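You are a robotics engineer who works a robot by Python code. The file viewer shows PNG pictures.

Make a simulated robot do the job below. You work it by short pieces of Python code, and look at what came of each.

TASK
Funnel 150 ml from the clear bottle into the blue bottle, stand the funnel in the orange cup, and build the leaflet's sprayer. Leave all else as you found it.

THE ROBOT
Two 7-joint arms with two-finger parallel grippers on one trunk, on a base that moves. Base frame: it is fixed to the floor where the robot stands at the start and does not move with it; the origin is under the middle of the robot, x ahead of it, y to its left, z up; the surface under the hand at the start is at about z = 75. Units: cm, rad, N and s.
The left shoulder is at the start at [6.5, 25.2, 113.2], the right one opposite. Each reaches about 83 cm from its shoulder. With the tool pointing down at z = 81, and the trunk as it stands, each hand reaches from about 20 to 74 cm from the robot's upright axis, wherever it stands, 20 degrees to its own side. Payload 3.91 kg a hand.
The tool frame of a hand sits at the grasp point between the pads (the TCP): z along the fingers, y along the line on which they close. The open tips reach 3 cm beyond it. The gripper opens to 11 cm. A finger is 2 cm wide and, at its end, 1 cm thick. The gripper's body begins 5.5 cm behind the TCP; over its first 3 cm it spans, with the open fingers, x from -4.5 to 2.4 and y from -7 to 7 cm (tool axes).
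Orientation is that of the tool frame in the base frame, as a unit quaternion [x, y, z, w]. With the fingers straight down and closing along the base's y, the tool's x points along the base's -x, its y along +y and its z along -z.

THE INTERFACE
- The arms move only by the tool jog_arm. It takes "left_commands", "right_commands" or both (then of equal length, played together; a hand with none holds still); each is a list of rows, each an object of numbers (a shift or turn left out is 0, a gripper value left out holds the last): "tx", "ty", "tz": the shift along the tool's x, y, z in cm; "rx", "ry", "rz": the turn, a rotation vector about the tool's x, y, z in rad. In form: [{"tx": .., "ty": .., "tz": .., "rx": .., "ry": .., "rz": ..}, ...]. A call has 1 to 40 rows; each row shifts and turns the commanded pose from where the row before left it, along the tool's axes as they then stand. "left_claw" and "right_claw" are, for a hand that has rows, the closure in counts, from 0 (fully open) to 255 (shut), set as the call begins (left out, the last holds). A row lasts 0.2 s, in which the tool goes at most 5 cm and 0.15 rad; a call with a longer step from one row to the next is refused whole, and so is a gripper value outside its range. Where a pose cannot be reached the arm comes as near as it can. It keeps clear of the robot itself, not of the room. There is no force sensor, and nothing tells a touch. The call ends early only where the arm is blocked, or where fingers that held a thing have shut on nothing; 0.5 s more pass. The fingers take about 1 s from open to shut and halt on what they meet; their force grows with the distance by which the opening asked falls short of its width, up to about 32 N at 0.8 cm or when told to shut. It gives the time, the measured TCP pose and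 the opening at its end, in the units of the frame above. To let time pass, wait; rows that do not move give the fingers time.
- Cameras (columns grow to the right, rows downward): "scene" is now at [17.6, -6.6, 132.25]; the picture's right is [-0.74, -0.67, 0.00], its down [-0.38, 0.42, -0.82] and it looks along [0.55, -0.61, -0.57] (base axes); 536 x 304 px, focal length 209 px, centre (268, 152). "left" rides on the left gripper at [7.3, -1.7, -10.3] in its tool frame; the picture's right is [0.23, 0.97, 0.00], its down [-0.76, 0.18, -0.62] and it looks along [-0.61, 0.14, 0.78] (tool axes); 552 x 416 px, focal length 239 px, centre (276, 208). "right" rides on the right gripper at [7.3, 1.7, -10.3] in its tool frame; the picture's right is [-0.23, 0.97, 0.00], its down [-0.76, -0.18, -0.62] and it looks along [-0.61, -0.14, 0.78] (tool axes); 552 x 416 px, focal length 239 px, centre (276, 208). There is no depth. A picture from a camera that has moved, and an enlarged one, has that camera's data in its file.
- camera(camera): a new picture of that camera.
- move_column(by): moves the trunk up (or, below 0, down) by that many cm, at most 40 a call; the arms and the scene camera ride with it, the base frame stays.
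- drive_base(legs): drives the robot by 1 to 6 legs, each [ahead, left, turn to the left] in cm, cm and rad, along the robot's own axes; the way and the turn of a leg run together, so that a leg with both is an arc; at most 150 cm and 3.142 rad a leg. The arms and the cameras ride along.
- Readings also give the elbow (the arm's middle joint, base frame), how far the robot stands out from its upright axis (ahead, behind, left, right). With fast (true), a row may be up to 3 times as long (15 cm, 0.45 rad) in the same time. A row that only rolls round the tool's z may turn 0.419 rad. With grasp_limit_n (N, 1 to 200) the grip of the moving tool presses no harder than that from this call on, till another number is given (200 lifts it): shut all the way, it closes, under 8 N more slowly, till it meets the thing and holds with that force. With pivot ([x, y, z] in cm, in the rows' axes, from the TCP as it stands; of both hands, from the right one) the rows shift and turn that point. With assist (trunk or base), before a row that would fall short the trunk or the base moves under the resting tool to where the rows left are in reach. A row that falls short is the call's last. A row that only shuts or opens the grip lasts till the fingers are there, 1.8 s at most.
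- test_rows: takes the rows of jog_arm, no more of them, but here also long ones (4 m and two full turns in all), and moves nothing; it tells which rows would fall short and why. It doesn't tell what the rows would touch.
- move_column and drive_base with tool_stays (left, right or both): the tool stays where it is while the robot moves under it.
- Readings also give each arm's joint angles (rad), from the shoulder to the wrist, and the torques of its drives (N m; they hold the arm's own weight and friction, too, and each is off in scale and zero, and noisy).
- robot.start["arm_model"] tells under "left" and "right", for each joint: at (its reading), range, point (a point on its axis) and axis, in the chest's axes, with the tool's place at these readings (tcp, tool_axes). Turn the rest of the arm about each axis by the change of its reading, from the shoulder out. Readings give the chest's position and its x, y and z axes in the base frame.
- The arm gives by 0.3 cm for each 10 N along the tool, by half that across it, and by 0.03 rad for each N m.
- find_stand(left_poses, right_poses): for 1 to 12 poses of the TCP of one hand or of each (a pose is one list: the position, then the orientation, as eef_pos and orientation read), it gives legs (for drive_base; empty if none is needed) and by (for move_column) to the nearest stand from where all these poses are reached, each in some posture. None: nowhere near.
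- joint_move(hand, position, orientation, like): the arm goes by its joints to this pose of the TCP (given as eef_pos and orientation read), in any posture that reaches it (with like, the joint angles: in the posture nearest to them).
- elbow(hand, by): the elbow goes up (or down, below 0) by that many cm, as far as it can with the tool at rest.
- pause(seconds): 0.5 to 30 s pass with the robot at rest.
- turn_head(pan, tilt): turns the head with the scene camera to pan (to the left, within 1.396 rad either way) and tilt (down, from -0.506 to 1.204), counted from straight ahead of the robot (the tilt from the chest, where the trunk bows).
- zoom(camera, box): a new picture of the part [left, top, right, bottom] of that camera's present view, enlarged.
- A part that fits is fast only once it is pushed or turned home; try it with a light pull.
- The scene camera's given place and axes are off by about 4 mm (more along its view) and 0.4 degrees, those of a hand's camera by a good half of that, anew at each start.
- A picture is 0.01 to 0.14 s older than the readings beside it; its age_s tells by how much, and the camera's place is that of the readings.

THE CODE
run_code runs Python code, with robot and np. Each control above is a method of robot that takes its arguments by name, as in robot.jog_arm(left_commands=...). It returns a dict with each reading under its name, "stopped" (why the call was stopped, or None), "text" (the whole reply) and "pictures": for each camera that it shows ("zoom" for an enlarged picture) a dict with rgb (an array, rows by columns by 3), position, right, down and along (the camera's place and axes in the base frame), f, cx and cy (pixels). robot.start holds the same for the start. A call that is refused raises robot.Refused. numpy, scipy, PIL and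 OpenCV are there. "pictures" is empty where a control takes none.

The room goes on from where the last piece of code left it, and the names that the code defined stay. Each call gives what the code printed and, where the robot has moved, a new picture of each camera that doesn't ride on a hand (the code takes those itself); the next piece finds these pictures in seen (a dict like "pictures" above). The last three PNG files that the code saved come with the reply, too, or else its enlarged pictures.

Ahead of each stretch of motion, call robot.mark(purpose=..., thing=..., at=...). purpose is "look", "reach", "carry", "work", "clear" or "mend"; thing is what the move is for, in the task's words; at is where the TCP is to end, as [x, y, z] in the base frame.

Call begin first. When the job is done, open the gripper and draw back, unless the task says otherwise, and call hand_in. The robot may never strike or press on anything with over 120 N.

Request:
begin()

```text
The code runs in /workdir/runs/start0.
time_s: 0.0
left_eef_pos: [43.04, -4.38, 107.44]
left_orientation: [-0.001, 1.0, -0.001, 0.0]
left_grip_width: 11.0
left_joint angles: [2.11, 0.07, -1.244, 1.607, 1.651, -1.897, 1.562]
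left_joint torques: [16.54, -0.43, 8.7, -0.02, -0.2, -0.31, -0.01]
left_elbow: [39.63, 24.61, 116.66]
right_eef_pos: [33.88, -40.34, 110.36]
right_orientation: [0.0, 1.0, 0.0, 0.002]
right_grip_width: 10.99
right_joint angles: [0.597, 1.888, 0.244, 2.175, 2.042, -1.679, 0.649]
right_joint torques: [6.61, 13.36, 7.0, -3.3, 0.2, 0.02, 0.09]
right_elbow: [8.0, -56.78, 124.99]
trunk travel left (down, up): [-39.6, 11.8]
robot x, y, heading: [0.26, 0.19, 0.004]
stands out: [48.4, 29.2, 31.8, 64.4]
chest position: [4.62, -0.03, 114.13]
chest axes: [[0.8897, 0.0, -0.4566], [0.0, 1.0, 0.0], [0.4566, 0.0, 0.8897]]
head pan, tilt: [-0.833, 0.607]
at 0 s; pictures: scene
```

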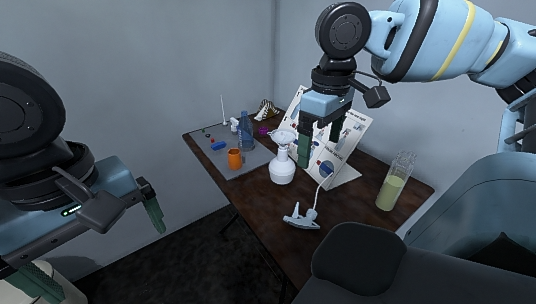

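```python
import numpy as np
from PIL import Image
print(robot.start.keys())
print(robot.start["arm_model"])
p=robot.start['pictures']['scene']
print({k:v for k,v in p.items() if k!='rgb'})
def save(p,name,s=1):
    im=Image.fromarray(np.asarray(p['rgb']).astype('uint8'))
    if s!=1: im=im.resize((int(im.width*s),int(im.height*s)),Image.LANCZOS)
    im.save(name)
z=robot.zoom(camera='scene',box=[170,70,440,250]); print(z['text']); save(z['pictures']['zoom'],'a.png')
print({k:v for k,v in z['pictures']['zoom'].items() if k!='rgb'})
r=robot.camera(camera='left'); save(r['pictures']['left'],'l.png',1.5)
r=robot.camera(camera='right'); save(r['pictures']['right'],'r.png',1.5)
```

```text
dict_keys(['stopped', 'text', 'time_s', 'left_eef_pos', 'left_orientation', 'left_grip_width', 'left_joint angles', 'left_joint torques', 'left_elbow', 'right_eef_pos', 'right_orientation', 'right_grip_width', 'right_joint angles', 'right_joint torques', 'right_elbow', 'trunk travel left (down, up)', 'robot x, y, heading', 'stands out', 'chest position', 'chest axes', 'head pan, tilt', 'pictures', 'arm_model'])
{'left': {'at': [2.1101, 0.07016, -1.24512, 1.60658, 1.65178, -1.89735, 1.56207], 'range': [[-1.15192, 2.96706], [-0.40143, 2.56563], [-2.56563, 2.56563], [0.03491, 2.51327], [-2.86234, 2.86234], [-2.00713, 2.00713], [-3.00197, 3.00197]], 'point': [[2.0, 18.2, 0.0], [2.0, 25.2, 0.0], [10.55, 25.9, 5.11], [30.16, 24.7, 17.97], [31.36, 15.5, 22.4], [28.48, -4.29, 28.46], [30.99, -4.29, 23.56]], 'axis': [[0.0, -1.0, 0.0], [-0.5136, 0.0, 0.8581], [-0.8559, -0.0701, -0.5123], [0.5058, -0.3191, -0.8014], [0.1379, 0.947, -0.2901], [-0.8896, -0.0103, -0.4565], [-0.4566, 0.0002, 0.8897]], 'slides': [False, False, False, False, False, False, False], 'tcp': [37.16, -4.29, 11.55], 'tool_axes':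 [[-0.8897, -0.0015, -0.4566], [-0.0013, 1.0, -0.0009], [0.4566, -0.0002, -0.8897]]}, 'right': {'at': [0.59638, 1.88862, 0.24504, 2.17451, 2.04204, -1.67953, 0.64961], 'range': [[-1.15192, 2.96706], [-0.40143, 2.56563], [-2.56563, 2.56563], [0.03491, 2.51327], [-2.86234, 2.86234], [-2.00713, 2.00713], [-3.00197, 3.00197]], 'point': [[2.0, -18.2, 0.0], [2.0, -25.2, 0.0], [0.25, -34.68, 2.58], [-1.82, -56.59, 10.81], [5.32, -52.89, 17.21], [18.98, -40.32, 26.79], [21.5, -40.32, 21.9]], 'axis': [[0.0, -1.0, 0.0], [-0.8274, 0.0, -0.5617], [-0.1755, -0.9499, 0.2585], [-0.7183, 0.3032, 0.6263], [0.6539, 0.6016, 0.4587], [0.5379, -0.7961, 0.2773], [0.4579, -0.0003, -0.889]], 'slides': [False, False, False, False, False, False, False], 'tcp': [27.68, -40.33, 9.9], 'tool_axes': [[-0.889, -0.0003, -0.4579], [-0.0002, 1.0, -0.0005], [0.4579, -0.0003, -0.889]]}}
{'position': array([ 17.6 ,  -6.6 , 132.25]), 'right': array([-0.7392, -0.6735,  0.    ]), 'down': array([-0.3848,  0.4223, -0.8207]), 'along': array([ 0.5528, -0.6066, -0.5713]), 'f': 208.8, 'cx': 268.0, 'cy': 152.0, 'age_s': 0.048}
1.69 times; it has an f, cx and cy of its own
{'position': array([ 17.6 ,  -6.6 , 132.25]), 'right': array([-0.7392, -0.6735,  0.    ]), 'down': array([-0.3848,  0.4223, -0.8207]), 'along': array([ 0.5528, -0.6066, -0.5713]), 'f': 352.6, 'cx': 205.5, 'cy': 138.5, 'age_s': 0.048}
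at 0 s; pictures: a.png, l.png, r.png
```

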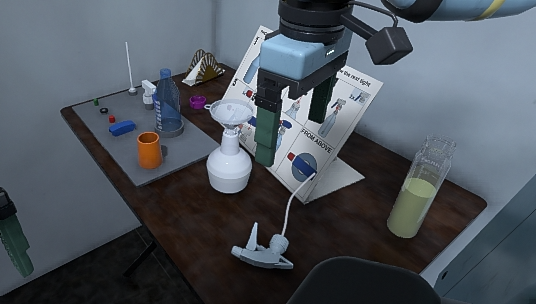

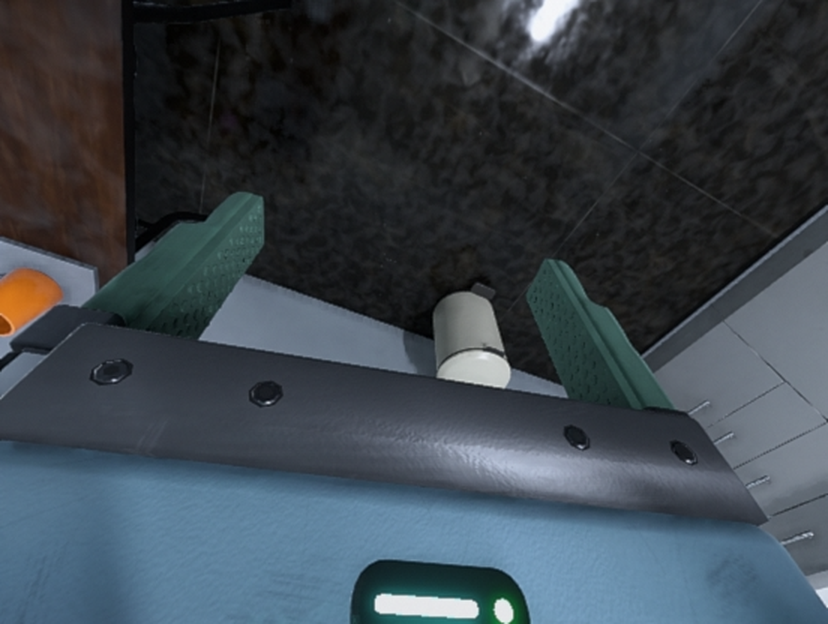

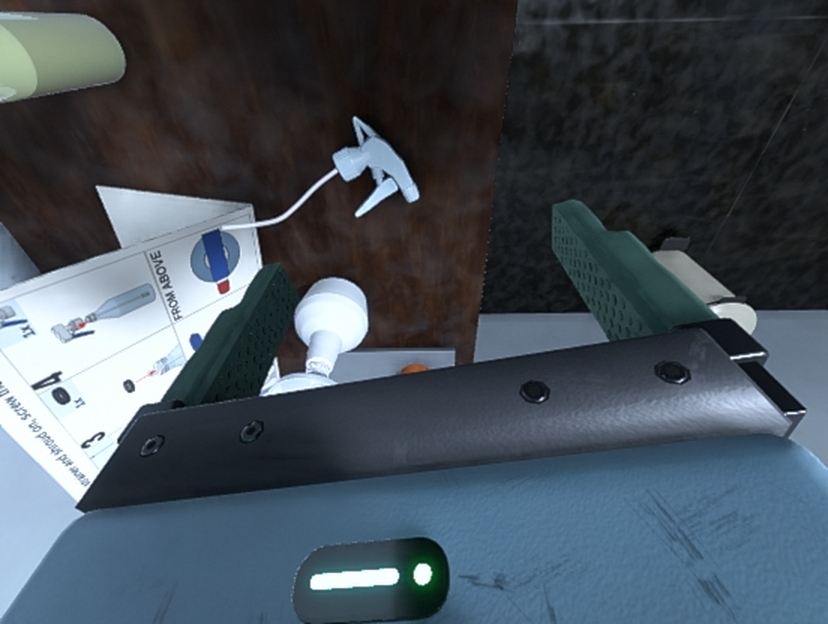

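```python
def zm(cam,box,name,s=2):
    z=robot.zoom(camera=cam,box=box); p=z['pictures']['zoom']; save(p,name,s); print(name,z['text'],p['rgb'].shape); return p
za=zm('scene',[190,90,290,180],'a.png',2.5)
zb=zm('scene',[265,80,385,195],'b.png',2.5)
zc=zm('right',[0,120,190,340],'c.png',2.2)
```

```text
a.png 3.38 times; it has an f, cx and cy of its own (304, 536, 3)
b.png 2.64 times; it has an f, cx and cy of its own (304, 536, 3)
c.png 1.89 times; it has an f, cx and cy of its own (416, 552, 3)
at 0 s; pictures: a.png, b.png, c.png
```

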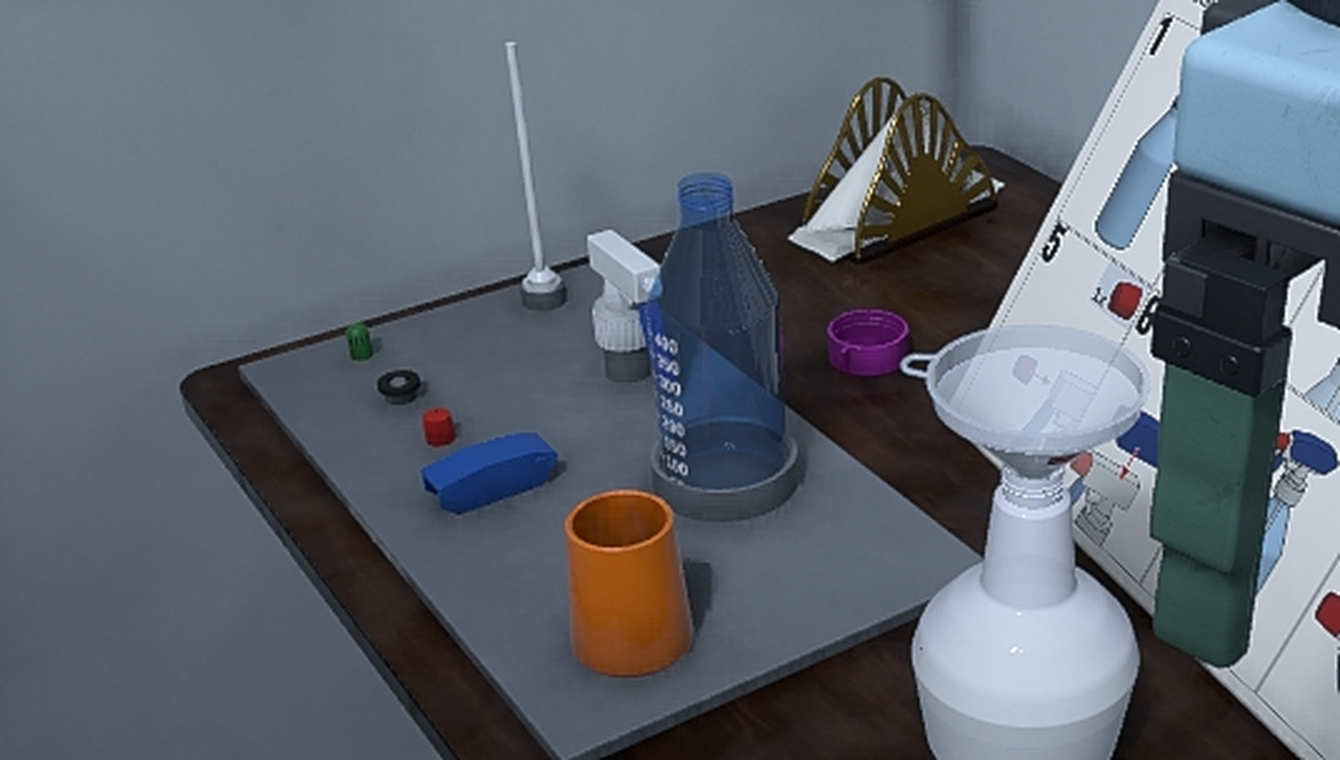

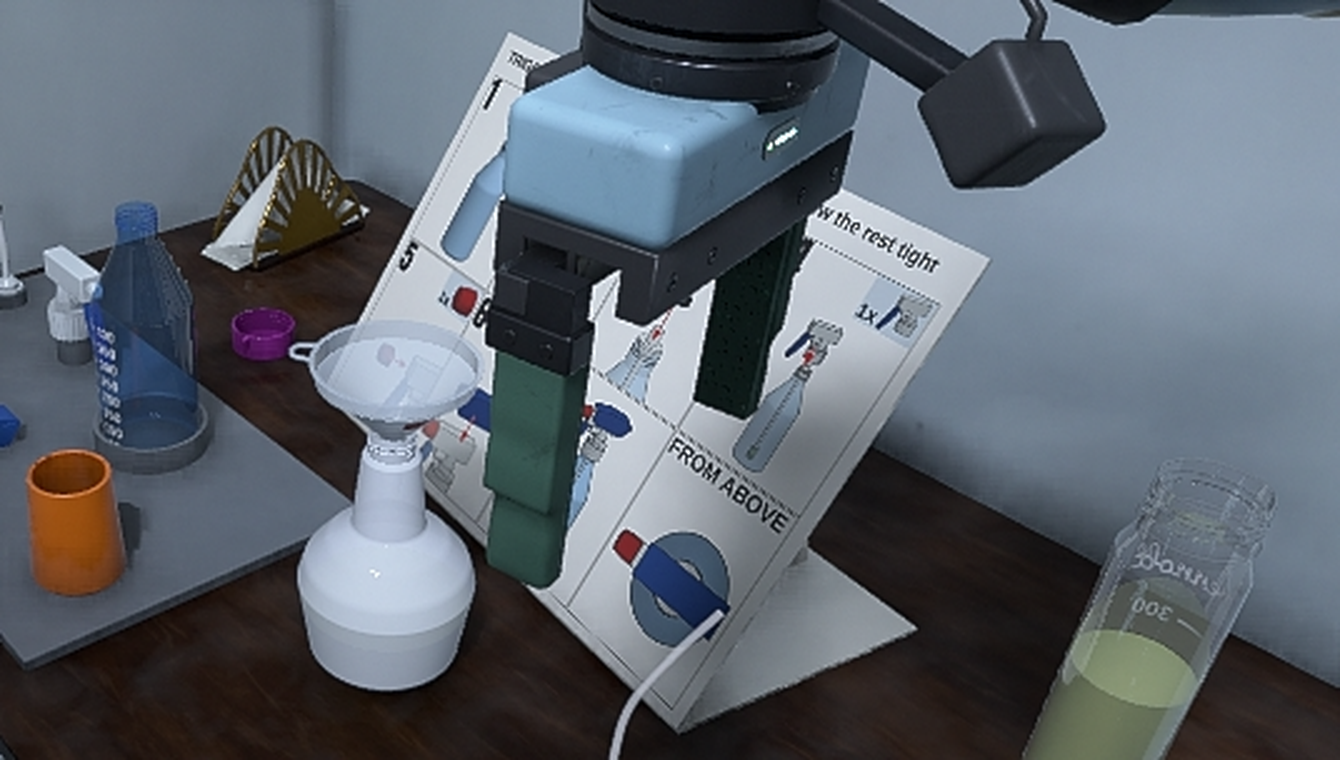

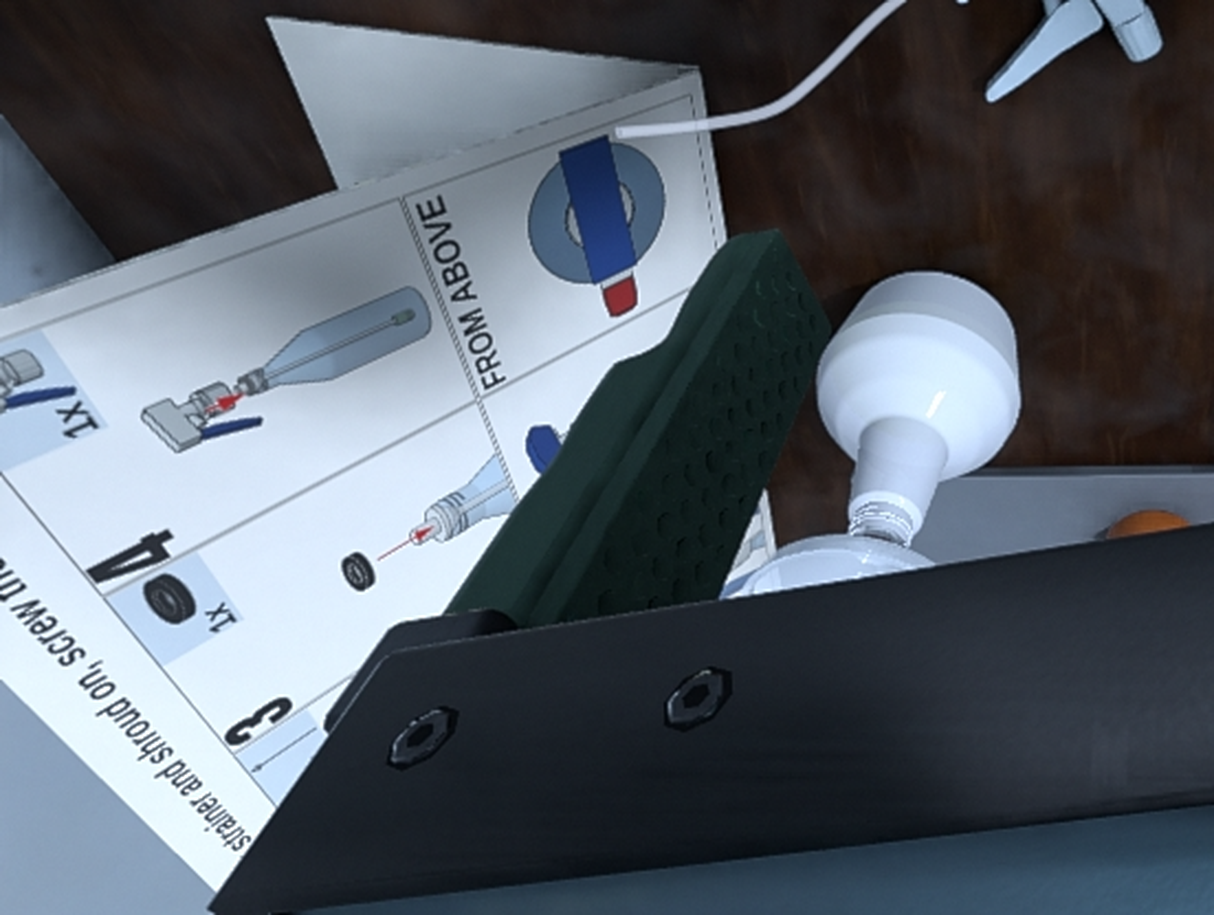

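```python
from scipy.spatial.transform import Rotation as R
def ray(p,u,v):
    d=np.array(p['along'])+np.array(p['right'])*(u-p['cx'])/p['f']+np.array(p['down'])*(v-p['cy'])/p['f']
    return np.array(p['position'],float),d/np.linalg.norm(d)
def onz(p,u,v,z=75,s=1):
    o,d=ray(p,u/s,v/s); return o+d*(z-o[2])/d[2]
def proj(p,X,s=1):
    d=np.array(X,float)-np.array(p['position']); zz=d@np.array(p['along'])
    return np.array([p['cx']+p['f']*(d@np.array(p['right']))/zz, p['cy']+p['f']*(d@np.array(p['down']))/zz])*s
def tri(obs):
    A=np.zeros((3,3));b=np.zeros(3);rs=[]
    for (p,u,v,s) in obs:
        o,d=ray(p,u/s,v/s);M=np.eye(3)-np.outer(d,d);A+=M;b+=M@o;rs.append((o,M))
    X=np.linalg.solve(A,b)
    return X,[round(float(np.linalg.norm(M@(X-o))),2) for o,M in rs]
np.set_printoptions(precision=2,suppress=True)
S0=robot.start['pictures']['scene']
for n,(u,v) in dict(tabcornerFL=(180,378),tabback=(990,145),matFL=(241,368),matFR=(565,757),cup=(632,650),blue=(725,485),shroud=(490,490),nozzle=(438,438),gasket=(399,396),strainer=(360,355),tube=(544,298),head=(627,370),cap=(868,355),napkin=(900,235)).items():
    print(n,onz(za,u,v,75,2.5))
for n,(u,v) in dict(white=(385,645),leafR=(680,733),leafback=(916,628)).items():
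    print(n,onz(zb,u,v,75,2.5))
for n,(u,v) in dict(clear=(385,203),spr=(300,222),edge=(297,288),corner=(437,190),c2=(400,230)).items():
    print(n,onz(S0,u,v,75))
zd=zm('scene',[350,140,440,220],'a.png',2.5)
ze=zm('scene',[260,180,430,300],'b.png',2.5)
zf=zm('scene',[222,100,272,156],'c.png',2.5)
```

```text
tabcornerFL [118.68 -47.98  75.  ]
tabback [ 104.59 -112.25   75.  ]
matFL [116.94 -51.31  75.  ]
matFR [ 71.91 -41.98  75.  ]
cup [ 75.77 -49.43  75.  ]
blue [ 83.53 -63.14  75.  ]
shroud [ 93.29 -53.53  75.  ]
nozzle [100.31 -54.87  75.  ]
gasket [106.32 -56.17  75.  ]
strainer [112.69 -57.5   75.  ]
tube [110.16 -70.7   75.  ]
head [ 98.17 -68.06  75.  ]
cap [ 87.96 -80.04  75.  ]
napkin [ 98.62 -94.79  75.  ]
white [ 56.49 -57.68  75.  ]
leafR [ 39.25 -63.24  75.  ]
leafback [ 32.89 -81.33  75.  ]
clear [ 20.91 -71.94  75.  ]
spr [ 38.6  -45.03  75.  ]
edge [ 27.93 -28.61  75.  ]
corner [  8.42 -91.99  75.  ]
c2 [ 13.8  -63.64  75.  ]
a.png 3.80 times; it has an f, cx and cy of its own (304, 536, 3)
b.png 2.53 times; it has an f, cx and cy of its own (304, 536, 3)
c.png 5.43 times; it has an f, cx and cy of its own (304, 536, 3)
at 0 s; pictures: a.png, b.png, c.png
```

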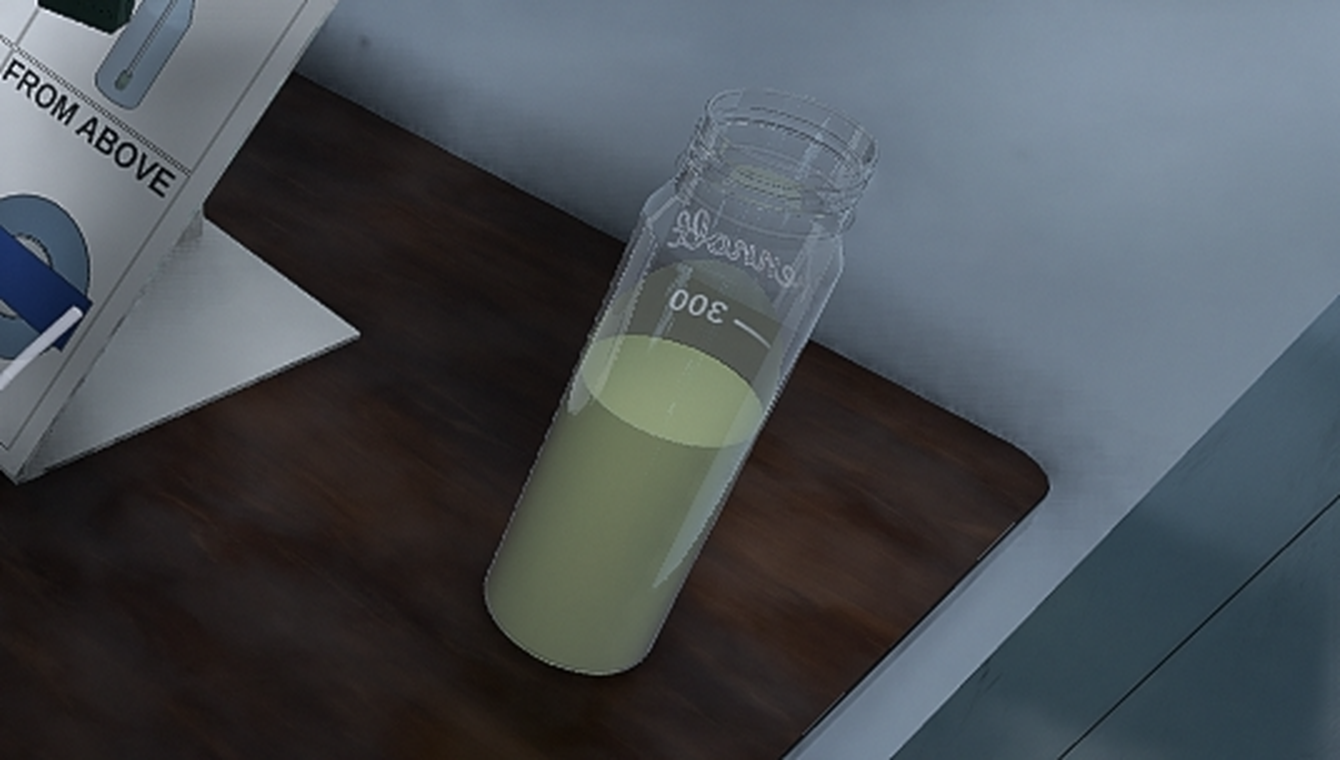

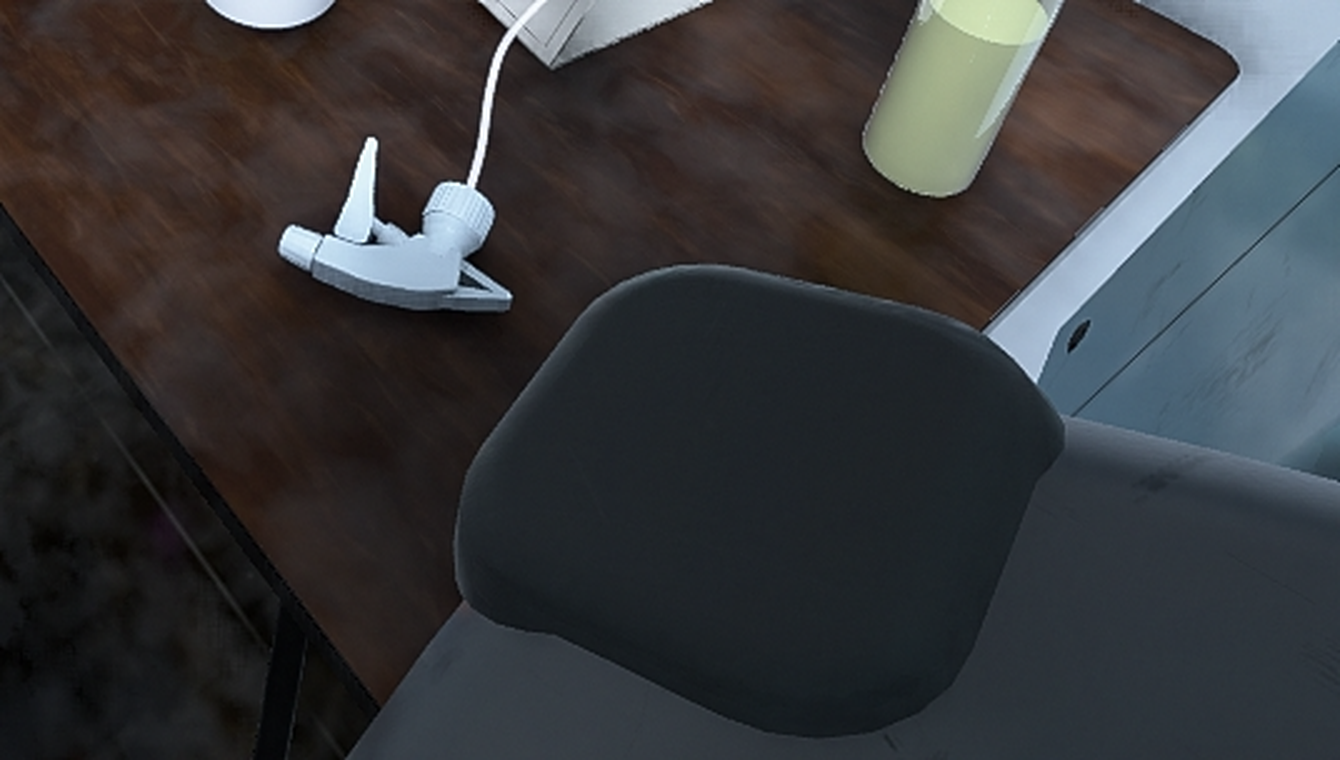

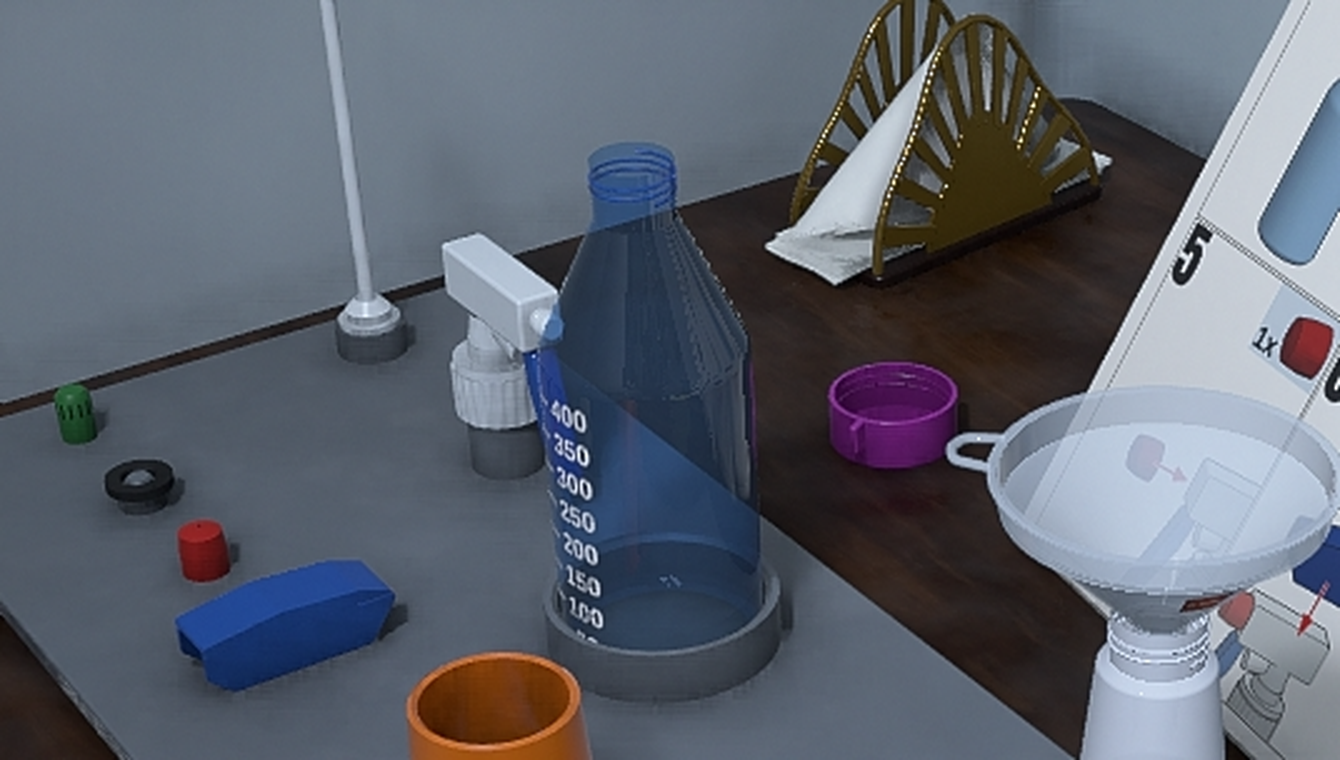

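```python
TH=np.radians(-12.06)
U=np.array([np.cos(TH),np.sin(TH),0]); W=np.array([np.sin(TH),-np.cos(TH),0]); Z=np.array([0,0,1.])
def uw(X): X=np.array(X,float); return np.array([X@U,X@W,X[2]])
def xy(u,w,z=0): return u*U+w*W+z*Z
for (u,v) in [(95,270),(228,203),(160,238)]: print('wall',uw(onz(S0,u,v,0)))
L0=robot.camera(camera='left')['pictures']['left']; R0=robot.camera(camera='right')['pictures']['right']
for (u,v) in [(250,277),(432,340),(560,385),(645,352),(826,205),(465,315),(135,10),(290,5),(140,225),(205,217)]: print('L floor',(u,v),uw(onz(L0,u,v,0,1.5)))
for (u,v) in [(122,10),(127,260)]: print('L edge',uw(onz(L0,u,v,75,1.5)))
for (u,v) in [(517,10),(476,360)]: print('R edge',uw(onz(R0,u,v,75,1.5)))
print('leaf corner',[ (uw(a),b) for a,b in [tri([(zb,680,733,2.5),(zc,700,66,2.2)])]])
print('leaf back',[ (uw(a),b) for a,b in [tri([(zb,916,628,2.5),(zc,267,17,2.2)])]])
print('white neck',[ (uw(a),b) for a,b in [tri([(zb,392,450,2.5),(zc,882,525,2.2)])]])
def on_u(p,u,v,u0,s=1):
    o,d=ray(p,u/s,v/s); return o+d*(u0-o@U)/(d@U)
def on_w(p,u,v,w0,s=1):
    o,d=ray(p,u/s,v/s); return o+d*(w0-o@W)/(d@W)
print('leaf top',uw(on_u(zb,990,260,51.6,2.5)))
print('funnel top',uw(on_u(zb,397,365,67.3,2.5)))
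print('blue top',uw(on_u(za,705,185,94.9,2.5)))
print('tube top',uw(on_u(za,511,43,122.5,2.5)))
print('clear top',uw(on_w(zd,792,130,66,2.5)))
save(S0,'a.png',2.5)
```

```text
wall [131.94 -46.27   0.  ]
wall [132.61  44.03   0.  ]
wall [131.61  -8.83   0.  ]
L floor (250, 277) [132.48  24.02   0.  ]
L floor (432, 340) [132.06 -55.28   0.  ]
L floor (560, 385) [ 132.1  -127.09    0.  ]
L floor (645, 352) [  96.99 -147.27    0.  ]
L floor (826, 205) [  19.63 -147.68    0.  ]
L floor (465, 315) [113.29 -61.36   0.  ]
L floor (135, 10) [63.1  63.57 -0.  ]
L floor (290, 5) [45.55 28.51  0.  ]
L floor (140, 225) [126.71  62.72   0.  ]
L floor (205, 217) [113.81  42.29   0.  ]
L edge [46.42 23.28 75.  ]
L edge [75.48 23.53 75.  ]
R edge [33.18 22.2  75.  ]
R edge [81.95 21.84 75.  ]
leaf corner [(array([52.01, 53.98, 74.58]), [0.17, 0.17])]
leaf back [(array([49.53, 73.45, 74.34]), [0.03, 0.03])]
white neck [(array([68.53, 45.32, 88.76]), [0.21, 0.21])]
leaf top [51.6  72.36 99.47]
funnel top [67.3  44.46 95.  ]
blue top [94.9  44.37 93.89]
tube top [122.5   46.16  93.18]
clear top [35.56 66.   96.41]
at 0 s; pictures: a.png
```

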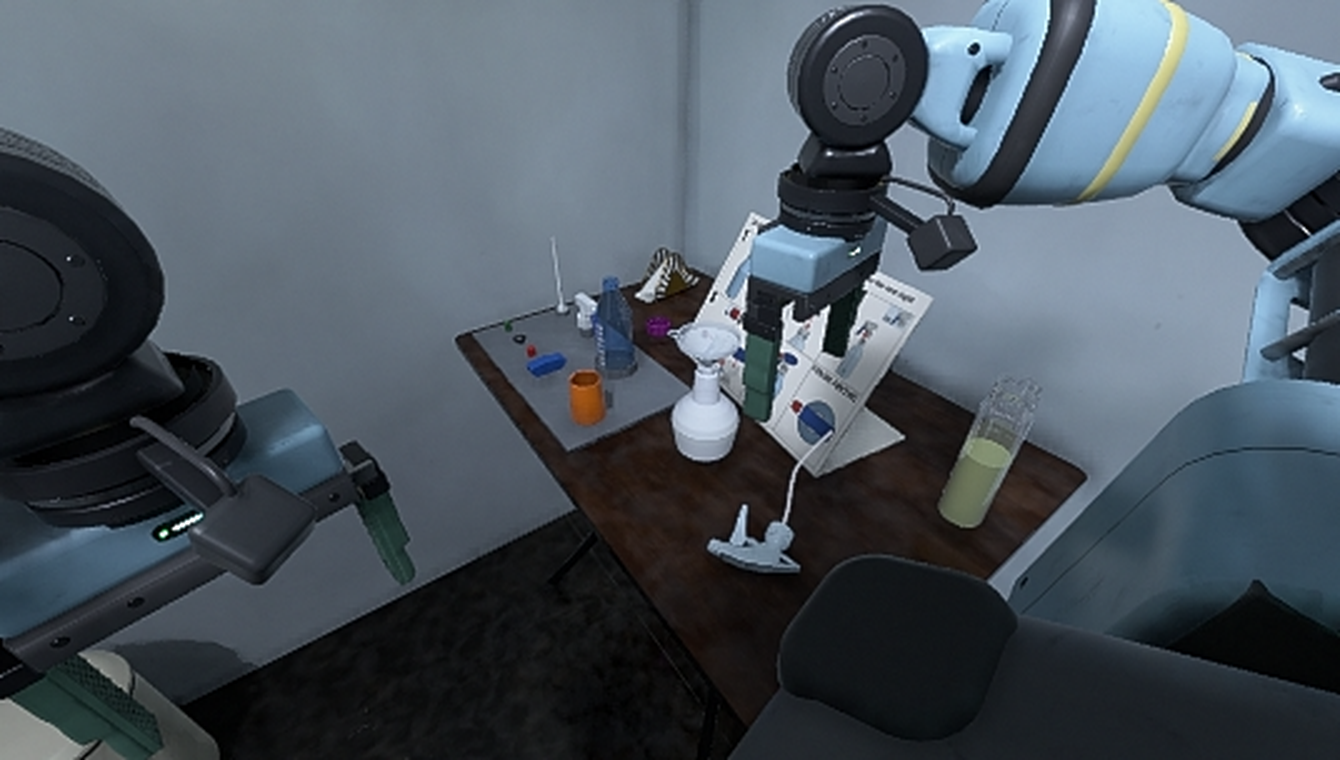

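```python
from scipy.optimize import least_squares
AM=robot.start['arm_model']
def fk_chest(h,q):
    m=AM[h]; Rm=np.eye(3); t=np.zeros(3); pts=[]
    for i in range(7):
        a=np.array(m['axis'][i]); a=a/np.linalg.norm(a); p=np.array(m['point'][i])
        pts.append(Rm@p+t)
        Ri=R.from_rotvec(a*(q[i]-m['at'][i])).as_matrix()
        t=Rm@(p-Ri@p)+t; Rm=Rm@Ri
    return Rm@np.array(m['tcp'])+t, Rm@np.array(m['tool_axes']).T, np.array(pts)
def chest_of(r): return np.array(r['chest position'],float), np.array(r['chest axes'],float).T
def fk(h,q,ch):
    p,Rm,pts=fk_chest(h,q); c,C=ch
    return C@p+c, C@Rm, pts@C.T+c
st=robot.start
for h in ['left','right']:
    p,Rm,pts=fk(h,st[h+'_joint angles'],chest_of(st)); print(p,R.from_matrix(Rm).as_quat(),pts)
def Rzx(z,x):
    z=np.array(z,float);z/=np.linalg.norm(z);x=np.array(x,float);x=x-z*(x@z);x/=np.linalg.norm(x)
    return np.array([x,np.cross(z,x),z]).T
def pose(p,Rm): return [float(a) for a in p]+[float(a) for a in R.from_matrix(Rm).as_quat()]
Rd=Rzx(-Z,-W)
r=robot.find_stand(left_poses=[pose(xy(68,45,95),Rd),pose(xy(95,44,110),Rd),pose(xy(122.5,46,98),Rd),pose(xy(122.2,32.7,78),Rd)],right_poses=[pose(xy(35.5,66,86),Rzx(W,Z)),pose(xy(84,44,104),Rzx(W,U))])
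print(r['text'])
print(robot.test_rows(left_commands=[{'tz':10},{'ty':30}])['text'])
```

```text
[ 42.95  -4.34 107.47] [-0.  1. -0.  0.] [[  6.4   18.17 113.22]
 [  6.4   25.17 113.22]
 [ 16.34  25.87 113.86]
 [ 39.66  24.67 116.35]
 [ 42.74  15.47 119.75]
 [ 42.93  -4.32 126.48]
 [ 42.93  -4.32 120.97]]
[ 33.76 -40.35 110.27] [-0.  1.  0.  0.] [[  6.4  -18.23 113.22]
 [  6.4  -25.23 113.22]
 [  6.02 -34.71 116.31]
 [  7.93 -56.63 124.56]
 [ 17.21 -52.93 126.99]
 [ 33.73 -40.36 129.27]
 [ 33.74 -40.35 123.77]]
legs: None
by: None
every row is in reach
at 0 s; pictures: scene
```

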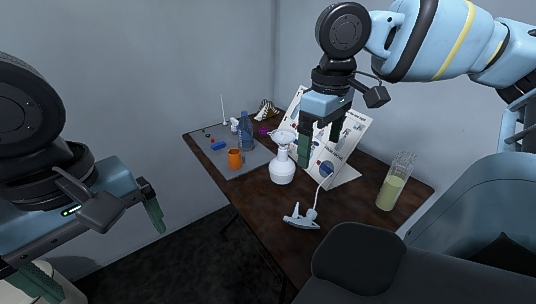

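```python
MOD={}
for h in AM:
    m=AM[h]; ax=np.array(m['axis']); ax/=np.linalg.norm(ax,axis=1)[:,None]
    K=[np.array([[0,-a[2],a[1]],[a[2],0,-a[0]],[-a[1],a[0],0]]) for a in ax]
    MOD[h]=dict(ax=ax,pt=np.array(m['point']),K=K,K2=[k@k for k in K],at=np.array(m['at']),rng=np.array(m['range']),tcp=np.array(m['tcp']),T=R.from_matrix(np.array(m['tool_axes']).T).as_matrix())
I3=np.eye(3)
def fkj(h,q,ch):
    m=MOD[h]; Rm=ch[1]; t=ch[0]; pts=np.zeros((7,3)); axs=np.zeros((7,3)); d=np.array(q)-m['at']; s=np.sin(d); c=1-np.cos(d)
    for i in range(7):
        p=m['pt'][i]; pts[i]=Rm@p+t; axs[i]=Rm@m['ax'][i]
        Rm=Rm@(I3+s[i]*m['K'][i]+c[i]*m['K2'][i]); t=pts[i]-Rm@p
    P=Rm@m['tcp']+t
    J=np.vstack([np.cross(axs,P-pts).T/30,axs.T])
    return P,Rm@m['T'],pts,J
def rv(M): return R.from_matrix(M).as_rotvec()
def ik(h,P,Rm,ch,q0,it=60):
    q=np.array(q0,float); rg=MOD[h]['rng']
    for k in range(it):
        p,Rc,pts,J=fkj(h,q,ch); e=np.r_[(P-p)/30,rv(Rm@Rc.T)]; n=np.linalg.norm(e)
        if n<3e-4: return q,pts
        if n>0.5: e*=0.5/n
        dq=J.T@np.linalg.solve(J@J.T+1e-3*np.eye(6),e)
        bad=((q+dq<rg[:,0])|(q+dq>rg[:,1]))
        if bad.any():
            J=J.copy(); J[:,bad]*=0.05; dq=J.T@np.linalg.solve(J@J.T+1e-3*np.eye(6),e)
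        q=np.clip(q+dq,rg[:,0],rg[:,1])
    return None,None
rng=np.random.default_rng(0)
def ikall(h,P,Rm,ch,n=14):
    out=[];rg=MOD[h]['rng']
    for k in range(n):
        q,pts=ik(h,P,Rm,ch,rg.mean(1)+(rng.random(7)-.5)*(rg[:,1]-rg[:,0])*.8,40)
        if q is not None: out.append((q,pts,np.min(np.minimum(q-rg[:,0],rg[:,1]-q))))
    return out
C0=chest_of(robot.start)
def chest_at(u,w,a,C=C0):
    hd=TH-np.pi/2+np.radians(a); Rz=R.from_rotvec([0,0,hd]).as_matrix()
    return xy(u,w)+Rz@C[0], Rz@R.from_matrix(C[1]).as_matrix()
def dirv(a,el=0):
    a=np.radians(a);el=np.radians(el); return (np.cos(a)*W+np.sin(a)*U)*np.cos(el)+Z*np.sin(el)
def rep(n,h,P,Rm,ch):
    s=ikall(h,P,Rm,ch)
    if not s: print('  ',n,'NONE');return
    e=np.array([uw(x[1][3]) for x in s]); b=max(s,key=lambda x:x[2])
    print('  ',n,len(s),'elbow u',e[:,0].min().round(),e[:,0].max().round(),'z',e[:,2].min().round(),e[:,2].max().round(),'best',b[0],round(b[2],2),uw(b[1][3]).round())
for S in [(70,-9,0),(68,-9,10),(74,-9,15)]:
    ch=chest_at(*S); print(S)
    rep('funnel top','left',xy(68,45,96),Rd,ch); rep('funnel hi','left',xy(95,44,108),Rd,ch)
    rep('funnel side','left',xy(68,45,95),Rzx(dirv(-20,-20),Z),ch);rep('funnel side hi','left',xy(95,44,108),Rzx(dirv(-20,-20),Z),ch);rep('funnel cup','left',xy(84.4,32.5,88),Rzx(dirv(-20,-20),Z),ch)
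    rep('tube','left',xy(122.5,46,98),Rd,ch); rep('str','left',xy(122.2,32.7,78.5),Rd,ch)
    rep('tube side','left',xy(122.5,46,80),Rzx(dirv(20,-15),Z),ch)
    rep('clear','right',xy(35.5,66,86),Rzx(dirv(0,-10),Z),ch); rep('pour','right',xy(86,49,104),Rzx(dirv(30),U),ch)
```

```text
(70, -9, 0)
   funnel top 5 elbow u 94.0 95.0 z 108.0 112.0 best [ 1.99  0.09 -1.43  1.29 -1.67  1.69 -1.95] 0.32 [ 95.  31. 112.]
   funnel hi 7 elbow u 114.0 116.0 z 114.0 130.0 best [ 2.49  0.75 -1.8   1.62  1.89 -1.64  0.84] 0.37 [116.  21. 124.]
   funnel side 3 elbow u 87.0 103.0 z 82.0 92.0 best [ 1.13  0.23 -1.    2.02 -0.15 -1.26 -2.3 ] 0.49 [100.  19.  88.]
   funnel side hi 12 elbow u 84.0 126.0 z 86.0 137.0 best [ 0.96  0.25  0.1   2.35 -2.57  1.6  -0.01] 0.17 [104.  15.  86.]
   funnel cup 13 elbow u 82.0 121.0 z 81.0 110.0 best [ 0.07 -0.33 -0.05  2.48 -2.82  1.01 -0.65] 0.03 [ 84. -12.  83.]
   tube 8 elbow u 96.0 123.0 z 107.0 130.0 best [-0.61  2.12  0.89  1.22  1.89 -1.42  0.09] 0.45 [122.  15. 121.]
   str 14 elbow u 92.0 128.0 z 87.0 125.0 best [ 1.05  1.38 -0.9   1.68  1.37 -1.28  0.28] 0.73 [127.   4. 107.]
   tube side 12 elbow u 88.0 126.0 z 81.0 112.0 best [ 0.94  1.23 -1.1   1.68 -0.58 -0.81 -1.07] 0.83 [126.   5. 102.]
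   clear 12 elbow u 26.0 47.0 z 87.0 111.0 best [ 1.17  0.59 -0.72  1.21 -0.32 -0.35 -1.95] 0.99 [28. 18. 93.]
   pour 2 elbow u 48.0 50.0 z 92.0 96.0 best [ 1.31 -0.07 -1.05  1.63 -0.37 -0.88  2.52] 0.33 [50. 23. 92.]
(68, -9, 10)
   funnel top 7 elbow u 90.0 92.0 z 107.0 123.0 best [ 2.13 -0.13 -1.65  1.07  1.69 -1.53  1.01] 0.27 [ 92.  26. 116.]
   funnel hi 2 elbow u 112.0 113.0 z 122.0 123.0 best [ 2.4   0.51 -1.71  1.4   1.87 -1.66  0.7 ] 0.35 [112.  19. 123.]
   funnel side 6 elbow u 87.0 104.0 z 86.0 129.0 best [ 1.88  0.23 -1.76  1.9   0.08 -1.15 -1.55] 0.61 [104.  24. 107.]
   funnel side hi 11 elbow u 87.0 124.0 z 87.0 126.0 best [ 1.12  0.48 -0.27  2.18 -2.45  1.31  0.21] 0.34 [112.  10.  91.]
   funnel cup 12 elbow u 81.0 120.0 z 81.0 112.0 best [ 0.2  -0.22 -0.17  2.37  0.33 -1.04  2.58] 0.14 [ 85. -12.  81.]
   tube 11 elbow u 100.0 119.0 z 108.0 125.0 best [ 2.09  0.74 -1.51  0.89  1.54 -1.66 -0.03] 0.35 [119.  15. 114.]
   str 12 elbow u 94.0 125.0 z 88.0 123.0 best [ 1.44  1.11 -1.2   1.48  1.33 -1.37  0.18] 0.63 [125.   3. 104.]
   tube side 14 elbow u 92.0 123.0 z 82.0 113.0 best [ 0.87  0.89 -0.71  1.51 -0.48 -0.54 -1.58] 1.01 [120.  -1.  93.]
   clear 13 elbow u 22.0 52.0 z 84.0 116.0 best [ 1.21  0.96 -1.06  1.43 -0.5  -0.58 -1.36] 1.08 [22. 21. 98.]
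   pour 11 elbow u 46.0 61.0 z 86.0 128.0 best [ 2.19  0.13 -2.01  1.75 -0.07 -1.26 -2.68] 0.32 [ 48.  35. 117.]
(74, -9, 15)
   funnel top NONE
   funnel hi 5 elbow u 112.0 114.0 z 117.0 127.0 best [ 2.49  0.23 -1.87  1.26  2.04 -1.54  0.69] 0.47 [112.  19. 127.]
   funnel side 6 elbow u 90.0 104.0 z 86.0 121.0 best [ 1.59 -0.03 -1.5   1.69  0.01 -1.15 -1.89] 0.37 [104.  21.  99.]
   funnel side hi 10 elbow u 100.0 127.0 z 88.0 126.0 best [ 2.44  0.71 -1.99  2.12  0.39 -0.68 -1.56] 0.39 [126.  10. 122.]
   funnel cup 6 elbow u 95.0 121.0 z 80.0 98.0 best [ 1.47  0.56 -1.71  2.27 -0.28 -1.16 -1.72] 0.25 [121.  11.  97.]
   tube 4 elbow u 102.0 122.0 z 110.0 125.0 best [ 1.94  0.54 -1.17  0.93  1.29 -1.79  0.08] 0.22 [122.  16. 111.]
   str 12 elbow u 96.0 130.0 z 88.0 118.0 best [ 1.98  0.92 -1.95  1.54  1.54 -1.13  0.38] 0.61 [130.   6. 111.]
   tube side 14 elbow u 93.0 127.0 z 83.0 111.0 best [ 0.87  0.64 -0.64  1.54 -0.43 -0.6  -1.89] 0.97 [121.  -2.  88.]
   clear 13 elbow u 25.0 59.0 z 87.0 113.0 best [ 0.7   0.92 -0.27  1.44 -0.32 -0.33 -1.85] 1.08 [28. 18. 93.]
   pour 8 elbow u 46.0 66.0 z 84.0 119.0 best [ 2.27  0.38 -2.11  2.01 -0.13 -1.34 -2.63] 0.37 [ 50.  37. 119.]
at 0 s; pictures: none, as the robot has not moved
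```

```python
print(robot.find_stand(left_poses=[pose(xy(95,44,105),Rd)])['text'])
print(robot.find_stand(left_poses=[pose(xy(95,44,105),Rd)],right_poses=[pose(xy(35.5,66,86),Rzx(W,Z))])['text'])
print(robot.find_stand(left_poses=[pose([0,-100,100],Rd)],right_poses=[pose([-60,-100,100],Rd)])['text'])
print(robot.find_stand(left_poses=[pose([-50,-30,100],Rd)],right_poses=[pose([-50,30,100],Rd)])['text'])
```

```text
legs: [[67.5, -22.5, 0.0], [0.0, 0.0, -1.047]]
by: 0.0
legs: [[67.5, -22.5, 0.0], [0.0, 0.0, -1.047]]
by: 0.0
legs: [[-22.5, -45.0, 0.0], [0.0, 0.0, -1.571]]
by: 0.0
legs: [[-37.5, 0.0, 0.0], [0.0, 0.0, -1.571]]
by: 0.0
at 0 s; pictures: scene
```

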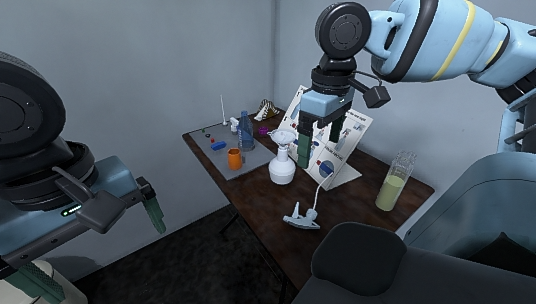

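```python
def L(a): return [float(round(x,2)) for x in a]
def arc_leg(cur,tgt_xy,tgt_h):
    d=np.array(tgt_xy[:2])-np.array(cur[:2]); th=tgt_h-cur[2]; a=-cur[2]-th/2
    v=np.array([[np.cos(a),-np.sin(a)],[np.sin(a),np.cos(a)]])@d/np.sinc(th/2/np.pi)
    return [float(v[0]),float(v[1]),float(th)]
leg=arc_leg([0,0,0],xy(68,-9),TH-np.pi/2+np.radians(5)); print(leg)
robot.mark(purpose='reach',thing='funnel',at=L(xy(76,33,107.4)))
r=robot.drive_base(legs=[leg]); print(r['text'])
r=robot.turn_head(pan=0.35,tilt=0.45); print(r['text']); ST=r
print(uw(list(r['robot x, y, heading'][:2])+[0]))
```

```text
[55.766732069955175, 53.87107612338847, -1.6940165719856963]
time_s: 5.4
left_eef_pos: [59.87, -46.49, 107.47]
left_orientation: [0.741, 0.671, 0.0, 0.0]
left_grip_width: 11.0
left_joint angles: [2.11, 0.07, -1.244, 1.606, 1.651, -1.897, 1.562]
left_joint torques: [16.0, -0.03, 8.7, 0.28, -0.21, -0.31, -0.01]
left_elbow: [89.22, -46.06, 116.36]
right_eef_pos: [24.92, -33.61, 110.39]
right_orientation: [0.742, 0.67, -0.001, 0.0]
right_grip_width: 10.99
right_joint angles: [0.597, 1.888, 0.244, 2.175, 2.042, -1.679, 0.649]
right_joint torques: [6.39, 13.65, 6.93, -3.32, 0.15, 0.02, 0.1]
right_elbow: [11.47, -6.46, 124.47]
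trunk travel left (down, up): [-39.6, 11.8]
robot x, y, heading: [68.72, -4.22, -1.674]
stands out: [48.3, 29.3, 31.8, 64.4]
chest position: [67.99, -8.64, 114.17]
chest axes: [[-0.0898, -0.8852, -0.4565], [0.9949, -0.1011, 0.0002], [-0.0463, -0.4541, 0.8897]]
head pan, tilt: [-0.833, 0.607]
cut short: leg 1
time_s: 7.2
left_eef_pos: [59.9, -46.54, 107.46]
left_orientation: [0.741, 0.671, 0.0, 0.0]
left_grip_width: 11.0
left_joint angles: [2.11, 0.07, -1.244, 1.607, 1.651, -1.897, 1.562]
left_joint torques: [16.41, -0.2, 8.53, -0.25, -0.2, -0.28, -0.02]
left_elbow: [89.09, -46.03, 116.75]
right_eef_pos: [24.95, -33.65, 110.39]
right_orientation: [0.742, 0.67, -0.001, 0.0]
right_grip_width: 10.99
right_joint angles: [0.597, 1.888, 0.244, 2.175, 2.042, -1.679, 0.649]
right_joint torques: [6.42, 13.44, 7.05, -3.29, 0.17, 0.01, 0.1]
right_elbow: [11.47, -6.46, 124.47]
trunk travel left (down, up): [-39.6, 11.8]
robot x, y, heading: [68.73, -4.25, -1.674]
stands out: [48.4, 29.2, 31.8, 64.4]
chest position: [68.03, -8.69, 114.17]
chest axes: [[-0.0901, -0.8851, -0.4566], [0.9949, -0.1012, 0.0], [-0.0462, -0.4543, 0.8897]]
head pan, tilt: [0.349, 0.45]
[ 68.1 -10.2   0. ]
at 7 s; pictures: scene
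```

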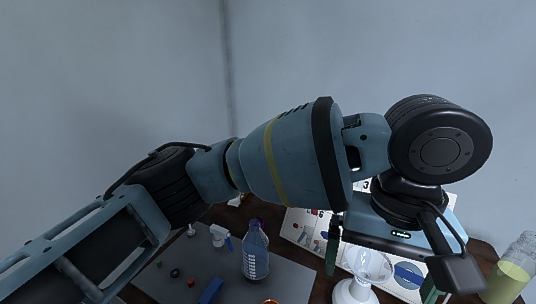

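```python
robot.mark(purpose='look',thing='leaflet and sprayer parts',at=L(ST['left_eef_pos']))
r=robot.turn_head(pan=0.3,tilt=0.85); ST=r
S1=robot.camera(camera='scene')['pictures']['scene']; print({k:v for k,v in S1.items() if k!='rgb'}, uw(S1['position']))
save(S1,'a.png',2.5)
L1=robot.camera(camera='left')['pictures']['left']; save(L1,'l.png',2)
R1=robot.camera(camera='right')['pictures']['right']; save(R1,'r.png',2)
```

```text
{'position': array([ 68.9 , -23.33, 130.21]), 'right': array([-0.98, -0.2 ,  0.  ]), 'down': array([-0.15,  0.74, -0.66]), 'along': array([ 0.13, -0.65, -0.75]), 'f': 208.8, 'cx': 268.0, 'cy': 152.0, 'age_s': 0.023} [ 72.25   8.42 130.21]
at 8 s; pictures: scene, a.png, l.png, r.png
```

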